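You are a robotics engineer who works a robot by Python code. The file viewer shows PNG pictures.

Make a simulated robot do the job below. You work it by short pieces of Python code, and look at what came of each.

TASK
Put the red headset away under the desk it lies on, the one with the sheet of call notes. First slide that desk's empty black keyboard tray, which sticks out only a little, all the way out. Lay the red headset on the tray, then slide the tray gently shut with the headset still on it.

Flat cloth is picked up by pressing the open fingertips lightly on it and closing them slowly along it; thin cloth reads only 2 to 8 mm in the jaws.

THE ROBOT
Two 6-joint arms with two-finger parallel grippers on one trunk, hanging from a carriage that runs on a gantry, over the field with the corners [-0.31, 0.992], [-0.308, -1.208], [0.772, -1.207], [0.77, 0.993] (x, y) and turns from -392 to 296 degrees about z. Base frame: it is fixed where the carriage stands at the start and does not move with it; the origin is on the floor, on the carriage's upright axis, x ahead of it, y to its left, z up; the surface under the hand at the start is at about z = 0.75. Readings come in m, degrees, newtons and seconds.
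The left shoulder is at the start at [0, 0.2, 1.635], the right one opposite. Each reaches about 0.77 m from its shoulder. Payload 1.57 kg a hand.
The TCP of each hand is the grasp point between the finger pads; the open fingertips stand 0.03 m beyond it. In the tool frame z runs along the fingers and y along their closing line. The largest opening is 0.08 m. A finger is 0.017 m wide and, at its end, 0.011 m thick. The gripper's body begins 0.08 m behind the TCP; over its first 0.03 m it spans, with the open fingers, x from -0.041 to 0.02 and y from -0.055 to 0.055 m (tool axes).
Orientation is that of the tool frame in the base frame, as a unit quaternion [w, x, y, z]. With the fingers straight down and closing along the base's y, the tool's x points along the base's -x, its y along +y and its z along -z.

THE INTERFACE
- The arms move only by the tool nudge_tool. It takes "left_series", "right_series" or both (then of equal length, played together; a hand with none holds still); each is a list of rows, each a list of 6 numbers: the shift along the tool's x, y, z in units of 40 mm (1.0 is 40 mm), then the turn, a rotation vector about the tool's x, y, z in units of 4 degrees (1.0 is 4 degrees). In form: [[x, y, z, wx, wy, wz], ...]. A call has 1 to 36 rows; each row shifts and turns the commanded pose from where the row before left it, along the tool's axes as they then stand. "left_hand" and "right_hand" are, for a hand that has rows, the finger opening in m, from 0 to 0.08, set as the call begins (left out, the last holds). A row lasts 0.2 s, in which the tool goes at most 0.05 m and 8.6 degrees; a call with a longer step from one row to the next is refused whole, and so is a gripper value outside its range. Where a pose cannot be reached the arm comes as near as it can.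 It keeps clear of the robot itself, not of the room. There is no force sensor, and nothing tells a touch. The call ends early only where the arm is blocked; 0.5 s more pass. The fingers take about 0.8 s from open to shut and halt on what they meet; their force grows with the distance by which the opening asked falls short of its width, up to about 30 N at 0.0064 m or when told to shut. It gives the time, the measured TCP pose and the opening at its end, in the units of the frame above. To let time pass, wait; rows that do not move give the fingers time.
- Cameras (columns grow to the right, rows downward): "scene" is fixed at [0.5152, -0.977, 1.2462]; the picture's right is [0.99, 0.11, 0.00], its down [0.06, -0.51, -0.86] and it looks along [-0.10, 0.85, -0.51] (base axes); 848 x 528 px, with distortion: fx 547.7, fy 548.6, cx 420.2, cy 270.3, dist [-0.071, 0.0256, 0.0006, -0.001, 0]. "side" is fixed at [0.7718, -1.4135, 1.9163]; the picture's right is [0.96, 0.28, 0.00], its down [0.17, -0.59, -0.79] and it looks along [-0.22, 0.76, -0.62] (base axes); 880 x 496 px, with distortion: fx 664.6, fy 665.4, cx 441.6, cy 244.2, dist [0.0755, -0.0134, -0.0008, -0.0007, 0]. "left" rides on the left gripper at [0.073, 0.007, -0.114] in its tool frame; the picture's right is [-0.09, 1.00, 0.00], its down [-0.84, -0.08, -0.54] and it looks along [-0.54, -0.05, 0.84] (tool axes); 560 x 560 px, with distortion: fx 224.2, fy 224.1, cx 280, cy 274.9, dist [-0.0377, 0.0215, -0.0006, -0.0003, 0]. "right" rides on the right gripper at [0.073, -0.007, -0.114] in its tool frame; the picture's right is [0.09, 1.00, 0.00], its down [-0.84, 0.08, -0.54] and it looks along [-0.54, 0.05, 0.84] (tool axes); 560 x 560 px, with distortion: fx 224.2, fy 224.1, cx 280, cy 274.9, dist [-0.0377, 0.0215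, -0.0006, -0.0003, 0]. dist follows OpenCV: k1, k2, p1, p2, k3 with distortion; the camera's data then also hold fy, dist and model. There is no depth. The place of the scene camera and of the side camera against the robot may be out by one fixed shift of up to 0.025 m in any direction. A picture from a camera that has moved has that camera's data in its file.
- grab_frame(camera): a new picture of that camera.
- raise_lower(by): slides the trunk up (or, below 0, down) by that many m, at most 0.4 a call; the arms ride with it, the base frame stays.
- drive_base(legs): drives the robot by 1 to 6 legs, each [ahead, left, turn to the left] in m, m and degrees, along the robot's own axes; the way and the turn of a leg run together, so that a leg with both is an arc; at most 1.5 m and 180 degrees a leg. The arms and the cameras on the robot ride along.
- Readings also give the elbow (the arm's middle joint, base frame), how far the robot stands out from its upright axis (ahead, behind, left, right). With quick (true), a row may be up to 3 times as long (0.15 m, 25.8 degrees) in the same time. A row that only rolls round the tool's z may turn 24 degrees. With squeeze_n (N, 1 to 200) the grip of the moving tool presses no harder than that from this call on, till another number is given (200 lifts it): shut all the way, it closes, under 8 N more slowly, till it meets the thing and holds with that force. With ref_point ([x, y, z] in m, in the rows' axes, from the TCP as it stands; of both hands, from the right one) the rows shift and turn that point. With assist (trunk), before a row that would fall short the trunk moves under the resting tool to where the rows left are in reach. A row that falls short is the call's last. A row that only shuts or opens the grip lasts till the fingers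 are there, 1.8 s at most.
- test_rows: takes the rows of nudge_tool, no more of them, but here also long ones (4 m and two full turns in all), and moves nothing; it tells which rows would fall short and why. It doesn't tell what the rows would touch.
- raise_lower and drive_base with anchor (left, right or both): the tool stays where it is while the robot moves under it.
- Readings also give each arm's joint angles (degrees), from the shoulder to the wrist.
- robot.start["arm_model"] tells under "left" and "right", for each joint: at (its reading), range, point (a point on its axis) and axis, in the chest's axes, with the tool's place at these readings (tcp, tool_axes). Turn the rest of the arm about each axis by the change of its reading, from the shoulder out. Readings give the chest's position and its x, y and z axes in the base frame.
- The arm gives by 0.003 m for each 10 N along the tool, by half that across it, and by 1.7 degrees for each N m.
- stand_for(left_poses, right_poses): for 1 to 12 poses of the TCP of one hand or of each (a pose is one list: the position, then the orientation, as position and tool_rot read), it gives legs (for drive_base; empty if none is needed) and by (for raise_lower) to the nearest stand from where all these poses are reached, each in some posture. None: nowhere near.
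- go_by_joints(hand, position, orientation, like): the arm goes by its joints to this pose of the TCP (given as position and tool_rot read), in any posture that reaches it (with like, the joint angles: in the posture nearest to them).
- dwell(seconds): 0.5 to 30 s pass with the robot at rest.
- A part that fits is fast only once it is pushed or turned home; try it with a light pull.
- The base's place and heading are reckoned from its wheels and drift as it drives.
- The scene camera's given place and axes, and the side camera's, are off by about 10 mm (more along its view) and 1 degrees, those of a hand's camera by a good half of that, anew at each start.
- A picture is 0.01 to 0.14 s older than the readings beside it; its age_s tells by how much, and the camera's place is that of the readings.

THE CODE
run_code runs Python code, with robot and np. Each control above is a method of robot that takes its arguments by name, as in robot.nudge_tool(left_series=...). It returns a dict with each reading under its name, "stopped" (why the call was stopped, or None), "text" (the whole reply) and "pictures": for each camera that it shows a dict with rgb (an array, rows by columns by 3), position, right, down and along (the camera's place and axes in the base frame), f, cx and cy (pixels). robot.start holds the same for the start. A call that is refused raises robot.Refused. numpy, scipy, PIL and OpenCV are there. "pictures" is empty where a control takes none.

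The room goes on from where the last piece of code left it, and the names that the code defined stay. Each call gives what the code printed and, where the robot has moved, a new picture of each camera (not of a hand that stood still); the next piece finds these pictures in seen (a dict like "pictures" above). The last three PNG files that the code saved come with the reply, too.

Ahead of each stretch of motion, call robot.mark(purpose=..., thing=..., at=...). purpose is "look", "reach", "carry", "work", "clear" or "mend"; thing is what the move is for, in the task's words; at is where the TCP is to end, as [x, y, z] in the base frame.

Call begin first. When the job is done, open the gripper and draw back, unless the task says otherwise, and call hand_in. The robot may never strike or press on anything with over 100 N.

Request:
begin()

```text
The code runs in /workdir/runs/start0.
time: 0.0
left_position: [0.5182, 0.1997, 1.215]
left_tool_rot: [0.48, 0.001, 0.877, 0.0]
left_grip_width: 0.08
left_joint angles: [0.0, 11.4, 0.0, 84.6, 0.0, -38.8, 0.0]
left_elbow: [0.0911, 0.1984, 1.3474]
right_position: [0.2468, -0.3122, 0.9583]
right_tool_rot: [0.001, 0.0, 1.0, 0.0]
right_grip_width: 0.0799
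right_joint angles: [24.6, 12.2, 0.0, 42.9, 0.0, -55.0, -24.6]
right_elbow: [0.0905, -0.2383, 1.3468]
trunk travel left (down, up): [-0.634, 0.002]
robot x, y, heading: [0.005, 0.0011, -0.4]
stands out: [0.549, 0.094, 0.263, 0.367]
chest position: [-0.0001, 0.001, 1.6341]
chest axes: [[1.0, 0.0, 0.0], [0.0, 1.0, 0.0], [0.0, 0.0, 1.0]]
at 0 s; pictures: scene, right, left, side
```

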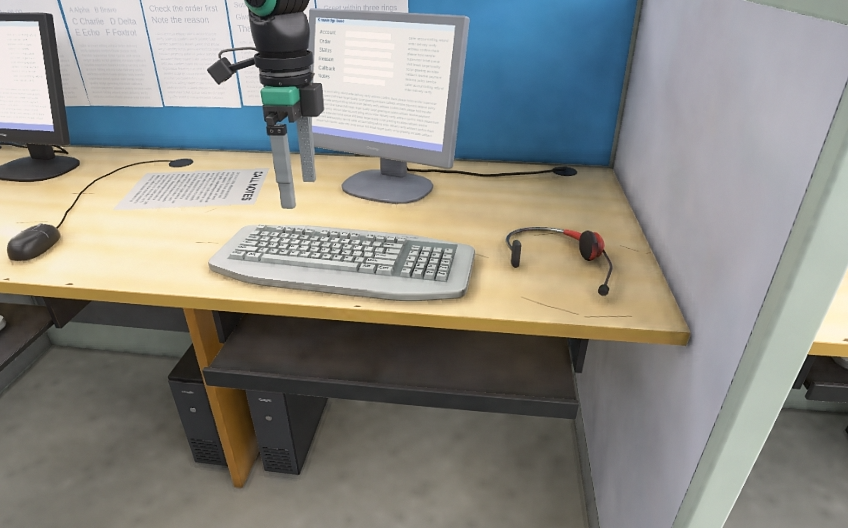

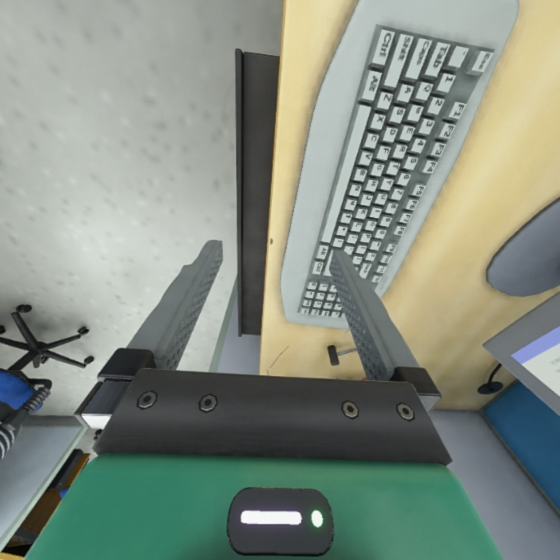

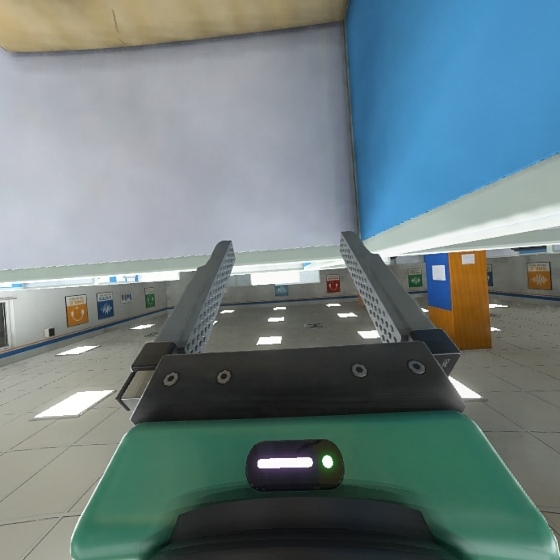

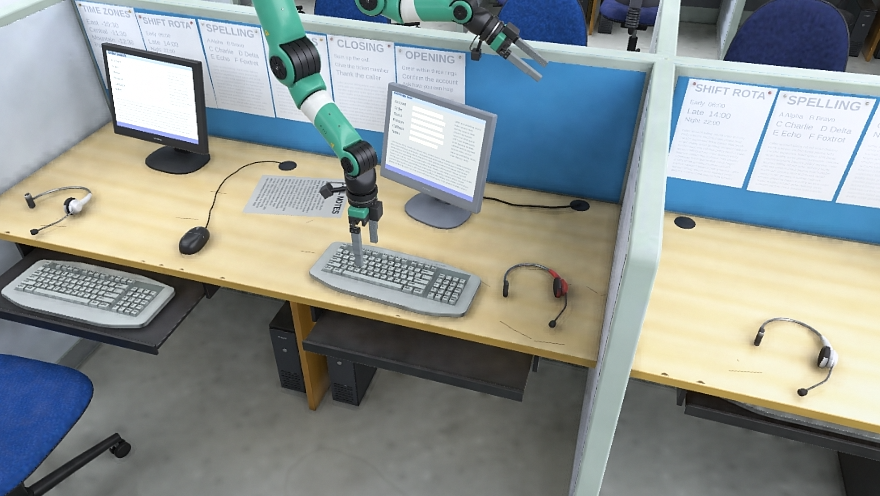

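```python
import numpy as np, cv2
from PIL import Image
s=robot.start
print(s.keys())
for k,v in s.items():
    if k not in('pictures','text'): print(k,v)
for c,p in s['pictures'].items():
    print(c,{k:(v if k!='rgb' else v.shape) for k,v in p.items()})
def crop(p,box,name,sc=4):
    im=Image.fromarray(p['rgb']).crop(box)
    im=im.resize((im.width*sc,im.height*sc),Image.BICUBIC); im.save(name)
P0=s['pictures']
crop(P0['scene'],(470,190,660,330),'a.png',6)
crop(P0['scene'],(170,280,720,450),'b.png',3)
crop(P0['side'],(280,230,640,430),'c.png',4)
```

```text
dict_keys(['stopped', 'text', 'time', 'left_position', 'left_tool_rot', 'left_grip_width', 'left_joint angles', 'left_elbow', 'right_position', 'right_tool_rot', 'right_grip_width', 'right_joint angles', 'right_elbow', 'trunk travel left (down, up)', 'robot x, y, heading', 'stands out', 'chest position', 'chest axes', 'pictures', 'arm_model'])
stopped None
time 0.0
left_position [0.5182, 0.1997, 1.215]
left_tool_rot [0.48, 0.001, 0.877, 0.0]
left_grip_width 0.08
left_joint angles [0.0, 11.4, 0.0, 84.6, 0.0, -38.8, 0.0]
left_elbow [0.0911, 0.1984, 1.3474]
right_position [0.2468, -0.3122, 0.9583]
right_tool_rot [0.001, 0.0, 1.0, 0.0]
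right_grip_width 0.0799
right_joint angles [24.6, 12.2, 0.0, 42.9, 0.0, -55.0, -24.6]
right_elbow [0.0905, -0.2383, 1.3468]
trunk travel left (down, up) [-0.634, 0.002]
robot x, y, heading [0.005, 0.0011, -0.4]
stands out [0.549, 0.094, 0.263, 0.367]
chest position [-0.0001, 0.001, 1.6341]
chest axes [[1.0, 0.0, 0.0], [0.0, 1.0, 0.0], [0.0, 0.0, 1.0]]
arm_model {'left': {'at': [0.0, 11.45, 0.0, 84.62, 0.01, -38.76, -0.01], 'range': [[-107.0, 107.0], [-66.0, 124.0], [0.0, 0.0], [2.0, 147.0], [-164.0, 164.0], [-55.0, 115.0], [-172.0, 172.0]], 'point': [[0.0, 0.1996, 0.0952], [0.0, 0.1996, 0.0], [0.018, 0.1996, -0.089], [0.0929, 0.1996, -0.2902], [0.1712, 0.1996, -0.3155], [0.3302, 0.1996, -0.2986], [0.3891, 0.1996, -0.3364]], 'axis': [[0.0, 0.0, 1.0], [0.0001, -1.0, 0.0], [0.0, 0.0, 0.0], [0.0001, -1.0, 0.0], [-0.9944, 0.0, -0.1057], [0.0, -1.0, 0.0001], [-0.8415, 0.0, 0.5402]], 'slides': [False, False, False, False, False, False, False], 'tcp': [0.5195, 0.1996, -0.4202], 'tool_axes': [[-0.5402, 0.0001, -0.8415], [0.0001, 1.0, 0.0001], [0.8415, 0.0, -0.5402]]}, 'right': {'at': [24.59, 12.18, 0.0, 42.88, -0.01, -55.0, -24.59], 'range': [[-107.0, 107.0], [-66.0, 124.0], [0.0, 0.0], [2.0, 147.0], [-164.0, 164.0], [-55.0, 115.0], [-172.0, 172.0]], 'point': [[0.0, -0.1996, 0.0952], [0.0, -0.1996, 0.0], [0.0174, -0.2075, -0.0888], [0.0878, -0.2397, -0.289], [0.1265, -0.2574, -0.3595], [0.2456, -0.312, -0.4511], [0.2457, -0.312, -0.5211]], 'axis': [[0.0, 0.0, -1.0], [-0.4161, -0.9093, 0.0], [0.0, 0.0, 0.0], [-0.4161, -0.9093, 0.0], [0.7454, -0.3411, -0.5727], [-0.416, -0.9094, 0.0001], [0.0008, -0.0005, -1.0]], 'slides': [False, False, False, False, False, False, False], 'tcp': [0.2458, -0.3121, -0.6761], 'tool_axes': [[-1.0, -0.0001, -0.0008], [-0.0001, 1.0, -0.0005], [0.0008, -0.0005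, -1.0]]}}
scene {'position': array([ 0.5152, -0.977 ,  1.2462]), 'right': array([0.9935, 0.1135, 0.    ]), 'down': array([ 0.0584, -0.5115, -0.8573]), 'along': array([-0.0973,  0.8518, -0.5148]), 'f': 547.7, 'cx': 420.2, 'cy': 270.3, 'fy': 548.6, 'dist': array([-0.071 ,  0.0256,  0.0006, -0.001 ,  0.    ]), 'model': 'radial', 'age_s': 0.053, 'rgb': (528, 848, 3)}
right {'position': array([ 0.1746, -0.3186,  1.0722]), 'right': array([-9.250e-02,  9.957e-01, -8.000e-04]), 'down': array([0.8363, 0.0781, 0.5426]), 'along': array([ 0.5403,  0.0495, -0.84  ]), 'f': 224.2, 'cx': 280.0, 'cy': 274.9, 'fy': 224.1, 'dist': array([-0.0377,  0.0215, -0.0006, -0.0003,  0.    ]), 'model': 'radial', 'age_s': 0.053, 'rgb': (560, 560, 3)}
left {'position': array([0.3839, 0.2064, 1.2144]), 'right': array([0.0507, 0.9957, 0.0776]), 'down': array([-0.0031, -0.0775,  0.997 ]), 'along': array([ 9.987e-01, -5.080e-02, -9.000e-04]), 'f': 224.2, 'cx': 280.0, 'cy': 274.9, 'fy': 224.1, 'dist': array([-0.0377,  0.0215, -0.0006, -0.0003,  0.    ]), 'model': 'radial', 'age_s': 0.052, 'rgb': (560, 560, 3)}
side {'position': array([ 0.7718, -1.4135,  1.9163]), 'right': array([0.9589, 0.2837, 0.    ]), 'down': array([ 0.1747, -0.5903, -0.7881]), 'along': array([-0.2236,  0.7557, -0.6156]), 'f': 664.6, 'cx': 441.6, 'cy': 244.2, 'fy': 665.4, 'dist': array([ 0.0755, -0.0134, -0.0008, -0.0007,  0.    ]), 'model': 'radial', 'age_s': 0.076, 'rgb': (496, 880, 3)}
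at 0 s; pictures: a.png, b.png, c.png
```

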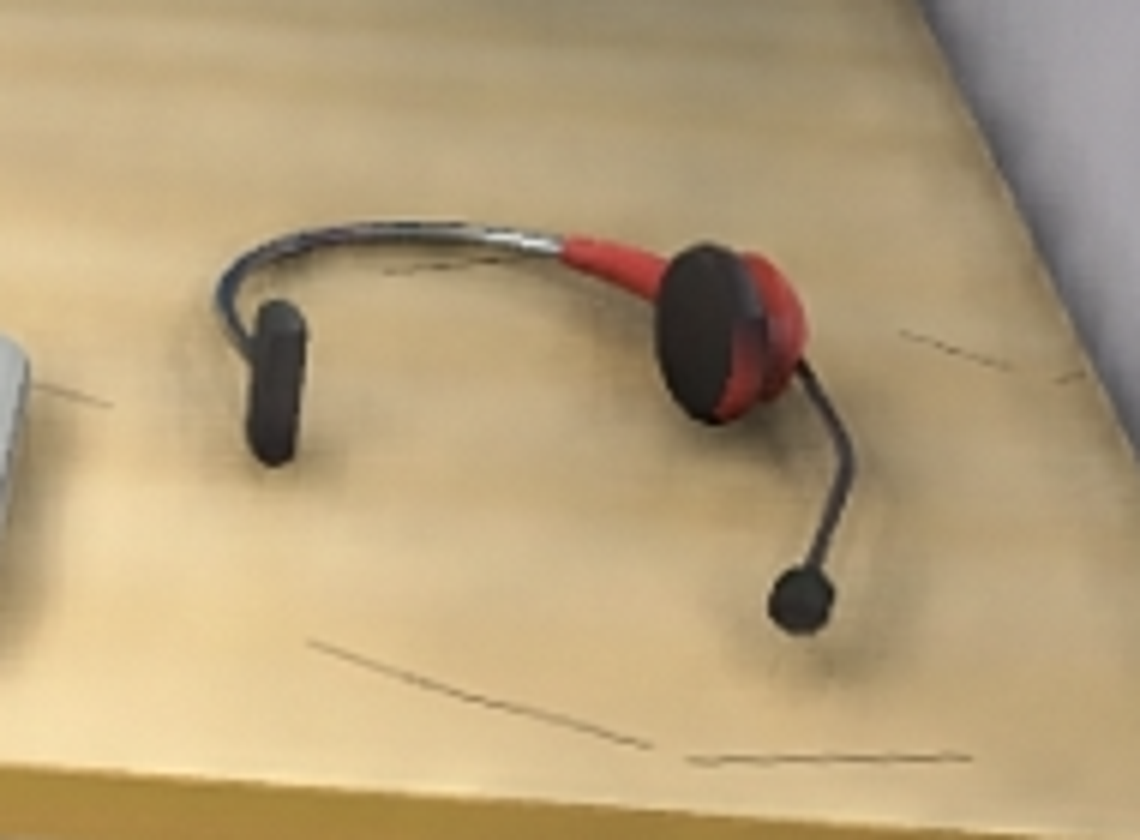

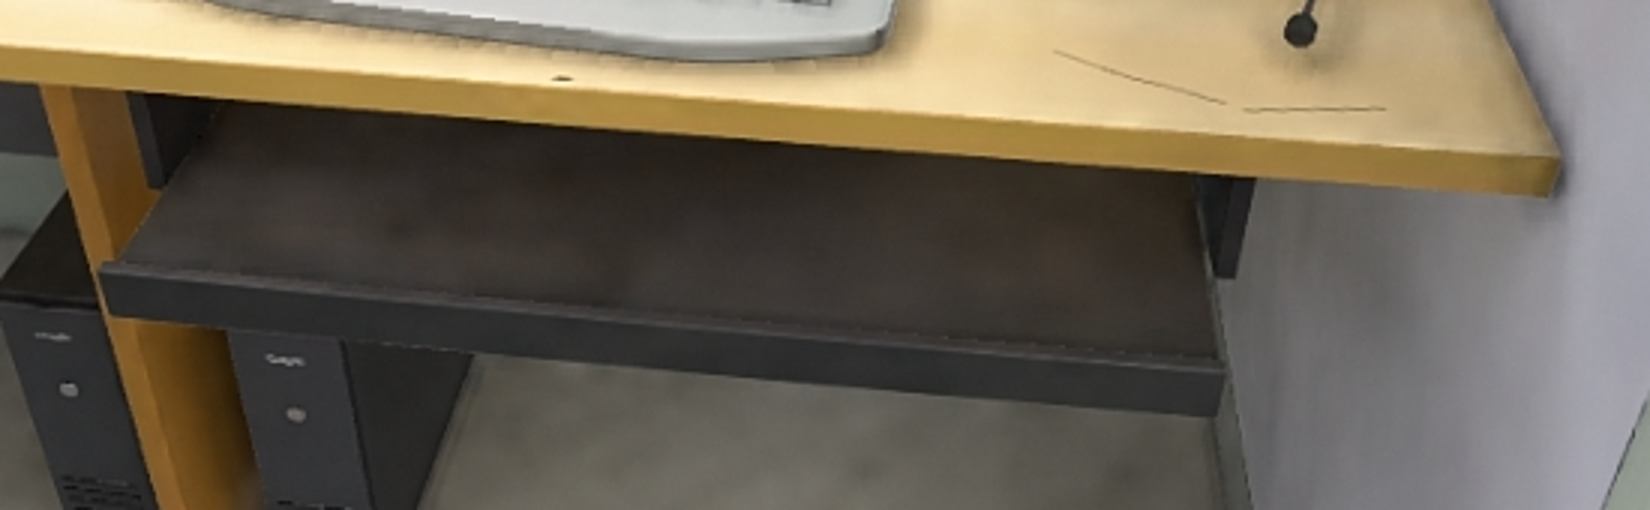

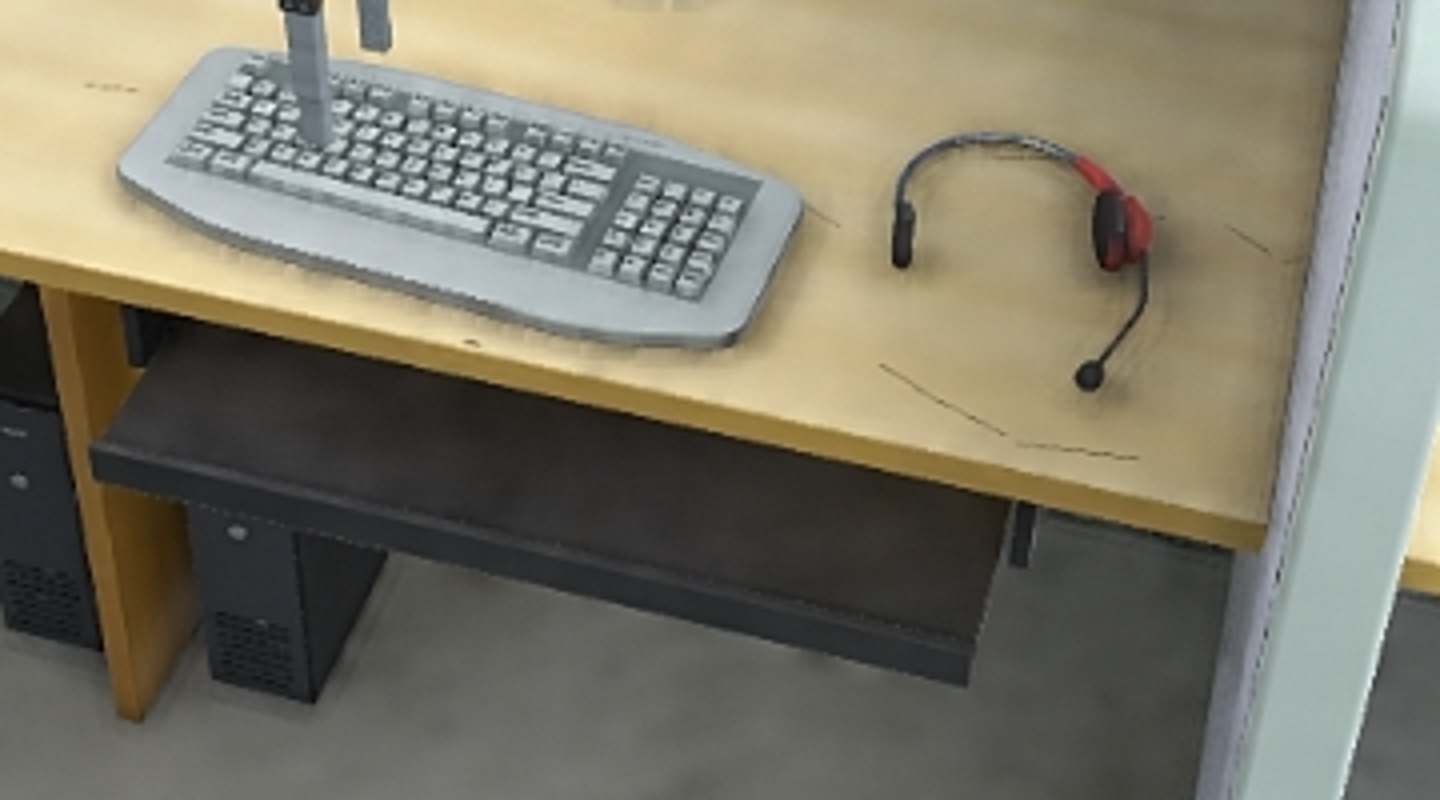

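```python
from scipy.spatial.transform import Rotation as Rot
def Kd(p):
    return np.array([[p['f'],0,p['cx']],[0,p.get('fy',p['f']),p['cy']],[0,0,1.]]),np.array(p['dist'],float)
def Rm(p):
    M=np.array([p['right'],p['down'],p['along']],float).T
    U,S,Vt=np.linalg.svd(M); return U@Vt
def ray(p,uv):
    K,d=Kd(p)
    n=cv2.undistortPointsIter(np.array([[uv]],float),K,d,None,None,(3,100,1e-10))[0,0]
    v=Rm(p)@np.array([n[0],n[1],1.]); return np.array(p['position'],float),v/np.linalg.norm(v)
def onz(p,uv,z):
    o,v=ray(p,uv); return o+v*(z-o[2])/v[2]
def onpl(p,uv,ax,val):
    o,v=ray(p,uv); return o+v*(val-o[ax])/v[ax]
def proj(p,X):
    K,d=Kd(p); X=np.atleast_2d(np.array(X,float))
    Xc=(X-np.array(p['position']))@Rm(p)
    return cv2.projectPoints(Xc,np.zeros(3),np.zeros(3),K,d)[0][:,0]
def tri(*obs):
    A=np.zeros((3,3));b=np.zeros(3);rs=[ray(p,uv) for p,uv in obs]
    for o,v in rs:
        M=np.eye(3)-np.outer(v,v);A+=M;b+=M@o
    X=np.linalg.solve(A,b)
    return X.round(4),[round(float(np.linalg.norm(np.cross(X-o,v))),4) for o,v in rs]
sc,sd,rt=P0['scene'],P0['side'],P0['right']
crop(rt,(200,20,420,400),'a.png',4)
crop(sc,(230,60,360,230),'b.png',6)
crop(sd,(300,160,420,290),'c.png',7)
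fs=lambda u,v:(170+u/3,280+v/3)
fd=lambda u,v:(280+u/4,230+v/4)
fa=lambda u,v:(470+u/6,190+v/6)
h=lambda t:(t[0]-.5,t[1]-.5)
for n,a,b in [('lip TL',fs(101,266),fd(92,447)),('lip TR',fs(1225,372),fd(973,652)),('lip BR',fs(1217,415),fd(967,686)),('lipBL',fs(110,315),fd(95,480)),
 ('deskR top',fs(1560,158),fd(1268,524)),('desk R bot',fs(1553,197),fd(1260,550)),('mark',fs(562,78),fd(472,343)),('mic',fa(801,600),fd(1089,376)),('redend',fa(565,250),fd(1079,161)),('scr',fa(970,758),fd(1138,457)),('scr2',fa(308,642),fd(880,365)),('brk',fs(1226,277),fd(1018,567))]:
    print(n,tri((sc,h(a)),(sd,h(b))))
```

```text
lip TL (array([ 0.1   , -0.3738,  0.6777]), [0.0046, 0.0046])
lip TR (array([ 0.6685, -0.4064,  0.7047]), [0.0026, 0.0026])
lip BR (array([ 0.6676, -0.4128,  0.6828]), [0.0021, 0.0021])
lipBL (array([ 0.0879, -0.3592,  0.6287]), [0.0042, 0.0042])
deskR top (array([ 0.8164, -0.3434,  0.7922]), [0.0028, 0.0028])
desk R bot (array([ 0.8152, -0.3496,  0.7755]), [0.0039, 0.0039])
mark (array([ 0.3445, -0.3318,  0.7916]), [0.004, 0.004])
mic (array([ 0.705 , -0.2764,  0.8114]), [0.0034, 0.0034])
redend (array([ 0.6687, -0.0787,  0.8059]), [0.0041, 0.0041])
scr (array([ 0.7407, -0.3175,  0.796 ]), [0.0033, 0.0033])
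scr2 (array([ 0.5845, -0.2889,  0.7983]), [0.0035, 0.0035])
brk (array([ 0.6812, -0.3241,  0.6911]), [0.0027, 0.0027])
at 0 s; pictures: a.png, b.png, c.png
```

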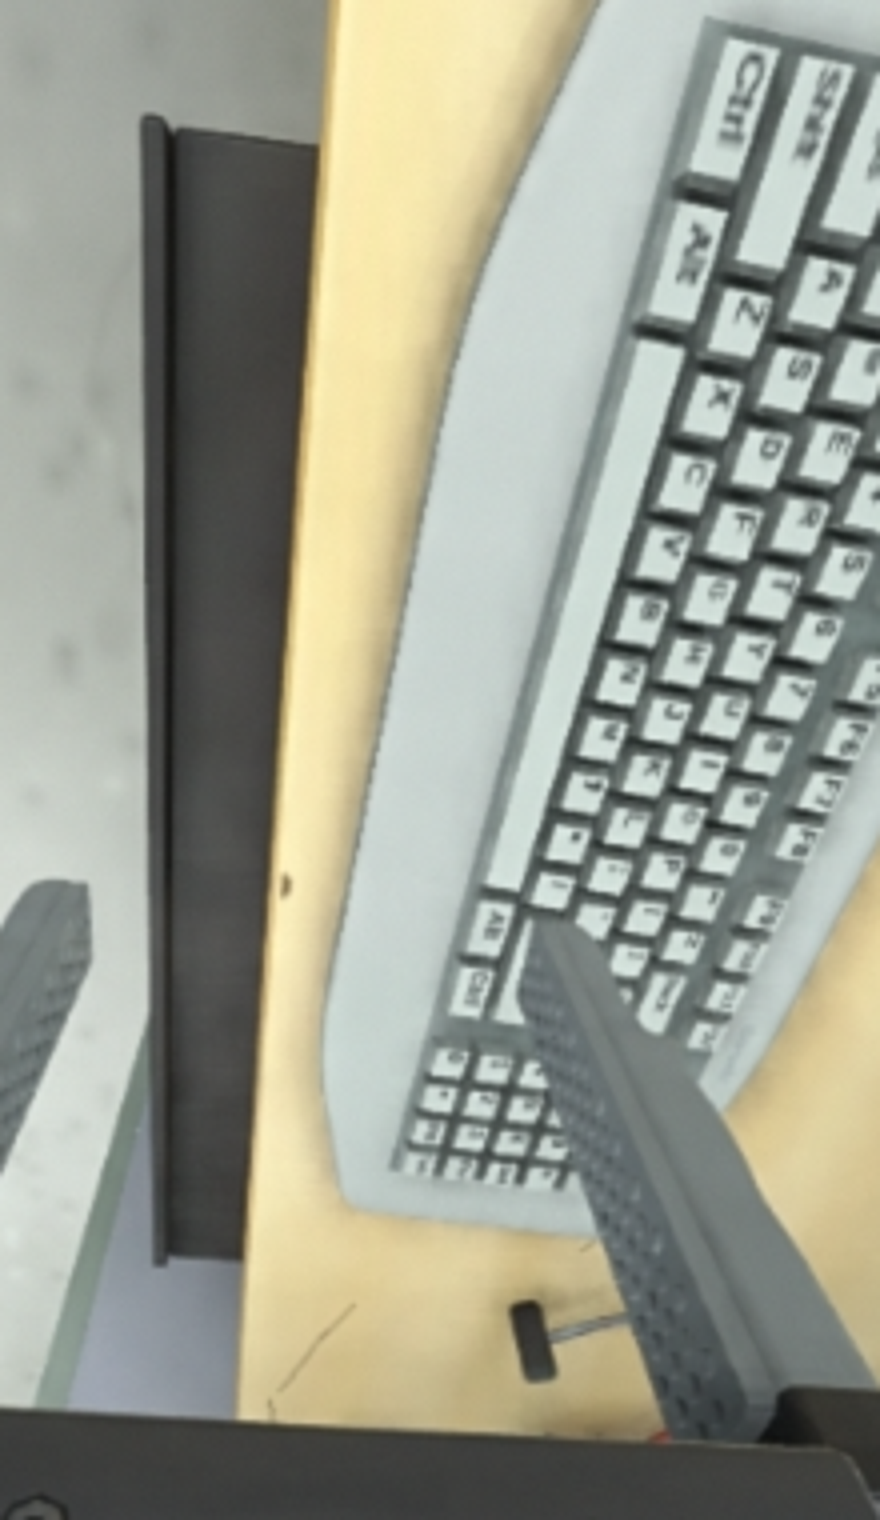

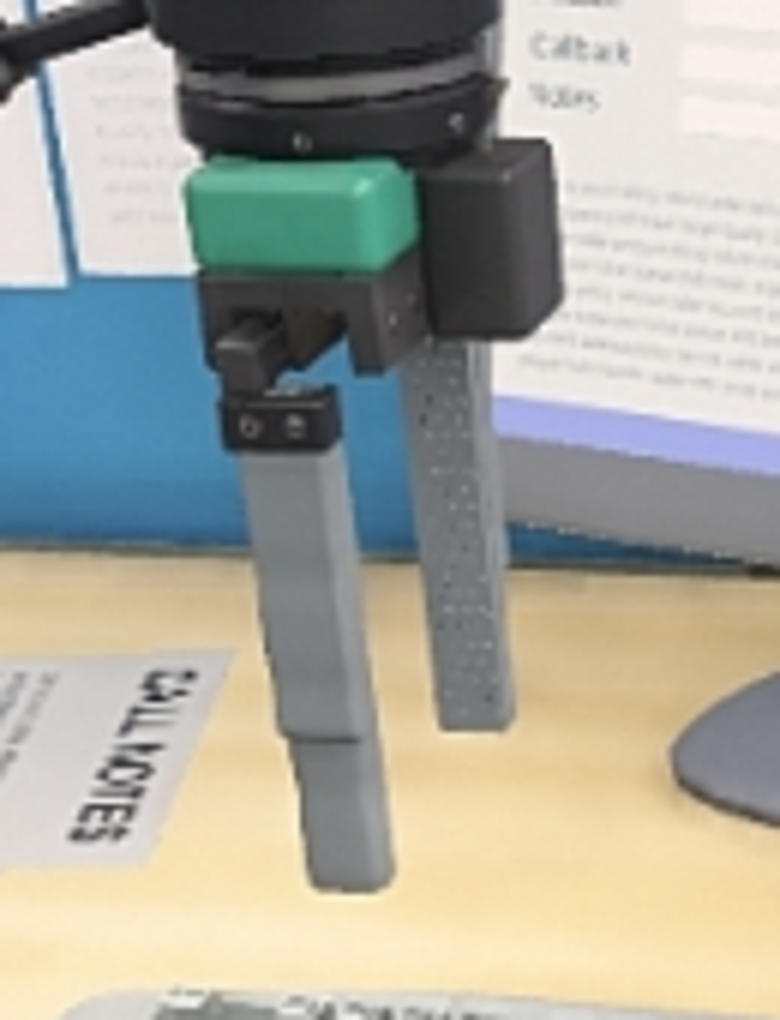

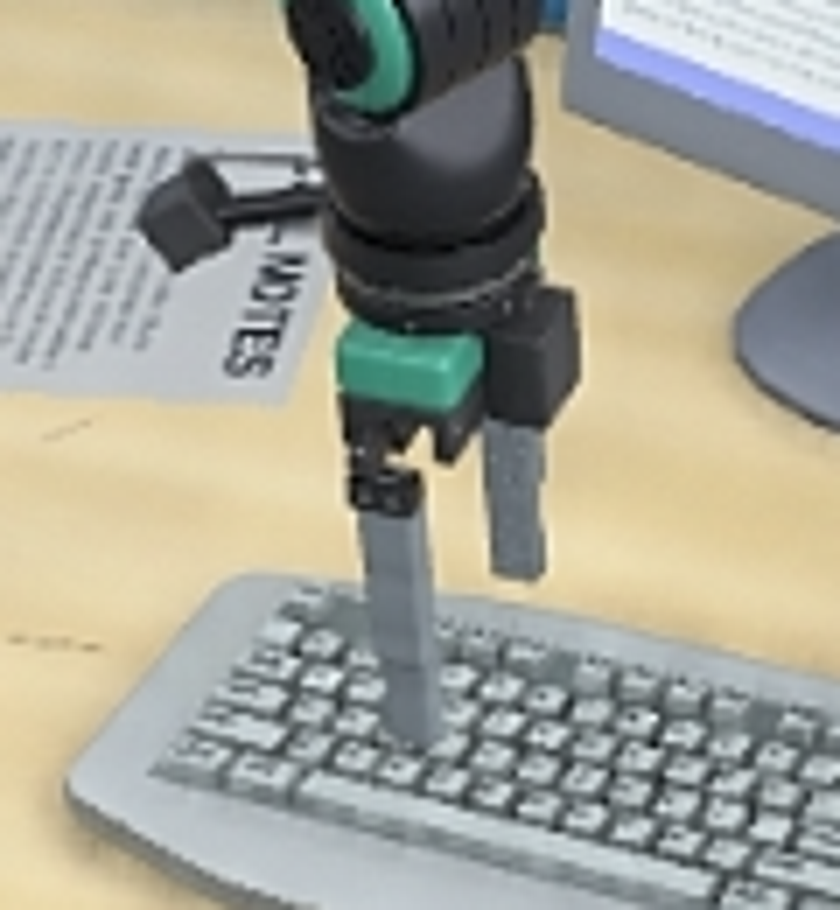

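```python
def q2R(q): return Rot.from_quat([q[1],q[2],q[3],q[0]]).as_matrix()
def tool(r,hn='right'): return np.array(r[hn+'_position']),q2R(r[hn+'_tool_rot'])
t,R=tool(s)
fb=lambda u,v:(230+u/6-.5,60+v/6-.5)
fc=lambda u,v:(300+u/7-.5,160+v/7-.5)
fr=lambda u,v:(200+u/4-.5,20+v/4-.5)
for nm,p in (('scene',sc),('side',sd),('right',rt)):
    print(nm)
    for sy in(-1,1):
        for loc in ([.0085,sy*.04,.03],[-.0085,sy*.04,.03],[.0085,sy*.051,.03],[-.0085,sy*.051,.03]):
            print(loc,proj(p,t+R@loc).round(1))
print(fb(312,890),fb(380,892),fb(440,730),fb(505,730),fc(388,742),fc(430,745),fc(492,577),fc(535,579),fr(85,882),fr(535,920))
for n,a,b,c in [('lip TL',fs(101,266),fd(92,447),fr(142,118)),('lip TR',fs(1225,372),fd(973,652),fr(155,1265)),('mark',fs(562,78),fd(472,343),fr(286,885)),('scr2',fa(308,642),fd(880,365),fr(355,1304))]:
    print(n,tri((sc,h(a)),(rt,c)),tri((sd,h(b)),(rt,c)))
crop(sd,(440,0,570,100),'c.png',7)
```

```text
scene
[0.0085, -0.04, 0.03] [[266.3 222.6]]
[-0.0085, -0.04, 0.03] [[278.6 223.2]]
[0.0085, -0.051, 0.03] [[263.4 226.3]]
[-0.0085, -0.051, 0.03] [[275.8 226.9]]
[0.0085, 0.04, 0.03] [[285.8 198.5]]
[-0.0085, 0.04, 0.03] [[297.1 198.9]]
[0.0085, 0.051, 0.03] [[288.2 195.5]]
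[-0.0085, 0.051, 0.03] [[299.4 195.9]]
side
[0.0085, -0.04, 0.03] [[350.  269.9]]
[-0.0085, -0.04, 0.03] [[356.9 271.2]]
[0.0085, -0.051, 0.03] [[348.1 272.9]]
[-0.0085, -0.051, 0.03] [[355.1 274.2]]
[0.0085, 0.04, 0.03] [[363.  249.1]]
[-0.0085, 0.04, 0.03] [[369.7 250.4]]
[0.0085, 0.051, 0.03] [[364.7 246.4]]
[-0.0085, 0.051, 0.03] [[371.4 247.6]]
right
[0.0085, -0.04, 0.03] [[222.9 235.1]]
[-0.0085, -0.04, 0.03] [[223.9 256.8]]
[0.0085, -0.051, 0.03] [[206.8 233.7]]
[-0.0085, -0.051, 0.03] [[208.7 255.6]]
[0.0085, 0.04, 0.03] [[337.3 244.9]]
[-0.0085, 0.04, 0.03] [[332.1 265.6]]
[0.0085, 0.051, 0.03] [[352.5 246.3]]
[-0.0085, 0.051, 0.03] [[346.5 266.8]]
(281.5, 207.83333333333334) (292.8333333333333, 208.16666666666666) (302.8333333333333, 181.16666666666669) (313.6666666666667, 181.16666666666669) (354.92857142857144, 265.5) (360.92857142857144, 265.92857142857144) (369.7857142857143, 241.92857142857144) (375.92857142857144, 242.21428571428572) (220.75, 240.0) (333.25, 249.5)
lip TL (array([ 0.1003, -0.3798,  0.6855]), [0.0081, 0.0081]) (array([ 0.0958, -0.3822,  0.6834]), [0.0038, 0.0038])
lip TR (array([ 0.6677, -0.3816,  0.659 ]), [0.0176, 0.0176]) (array([ 0.657 , -0.3799,  0.66  ]), [0.0128, 0.0128])
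mark (array([ 0.3285, -0.3121,  0.7651]), [0.0157, 0.0157]) (array([ 0.3231, -0.3129,  0.7634]), [0.0106, 0.0106])
scr2 (array([ 0.5812, -0.2559,  0.7551]), [0.0186, 0.0186]) (array([ 0.5704, -0.2562,  0.7539]), [0.0122, 0.0122])
at 0 s; pictures: c.png
```

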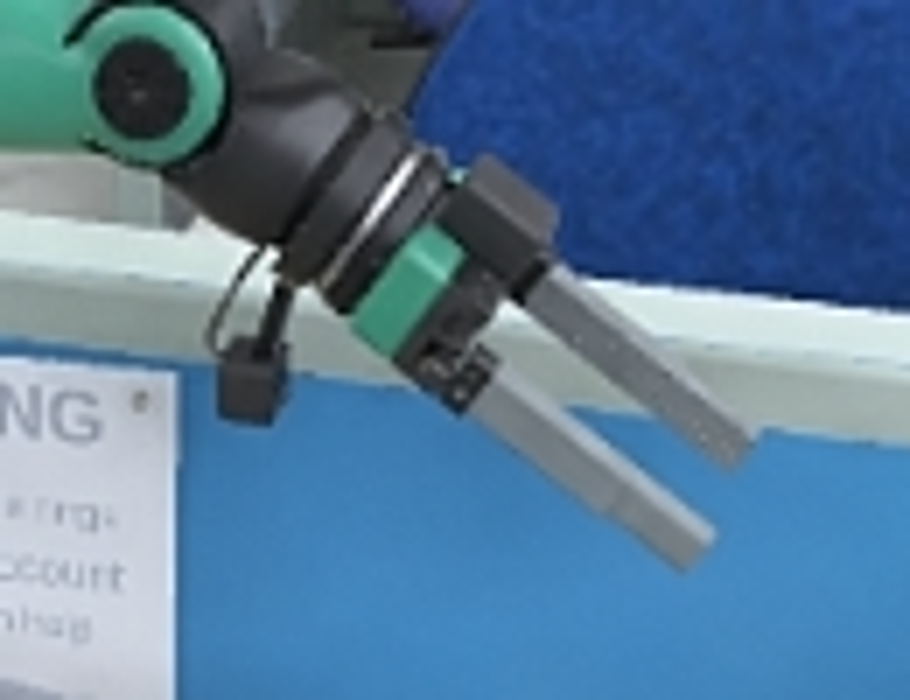

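```python
from PIL import ImageDraw
def gcrop(p,box,name,sc=4,step=20,pts=None,gain=1.0):
    a=p['rgb']
    if gain!=1.0: a=(255*(a/255.)**(1/gain)).astype(np.uint8)
    im=Image.fromarray(a).crop(box)
    im=im.resize((im.width*sc,im.height*sc),Image.BICUBIC); d=ImageDraw.Draw(im)
    if step:
        for u in range((box[0]//step+1)*step,box[2],step):
            X=(u-box[0]+.5)*sc; d.line([X,0,X,8],fill=(255,0,0)); d.text((X+2,8),str(u),fill=(255,0,0))
        for v in range((box[1]//step+1)*step,box[3],step):
            Y=(v-box[1]+.5)*sc; d.line([0,Y,8,Y],fill=(255,0,0)); d.text((10,Y-5),str(v),fill=(255,0,0))
    if pts is not None:
        for u,v in pts:
            X=(u-box[0]+.5)*sc;Y=(v-box[1]+.5)*sc; d.ellipse([X-2,Y-2,X+2,Y+2],fill=(0,255,0))
    im.save(name)
gcrop(sc,(100,0,500,320),'a.png',4)
gcrop(sd,(200,60,600,340),'b.png',4)
gcrop(rt,(260,0,560,420),'c.png',4)
```

```text
at 0 s; pictures: a.png, b.png, c.png
```

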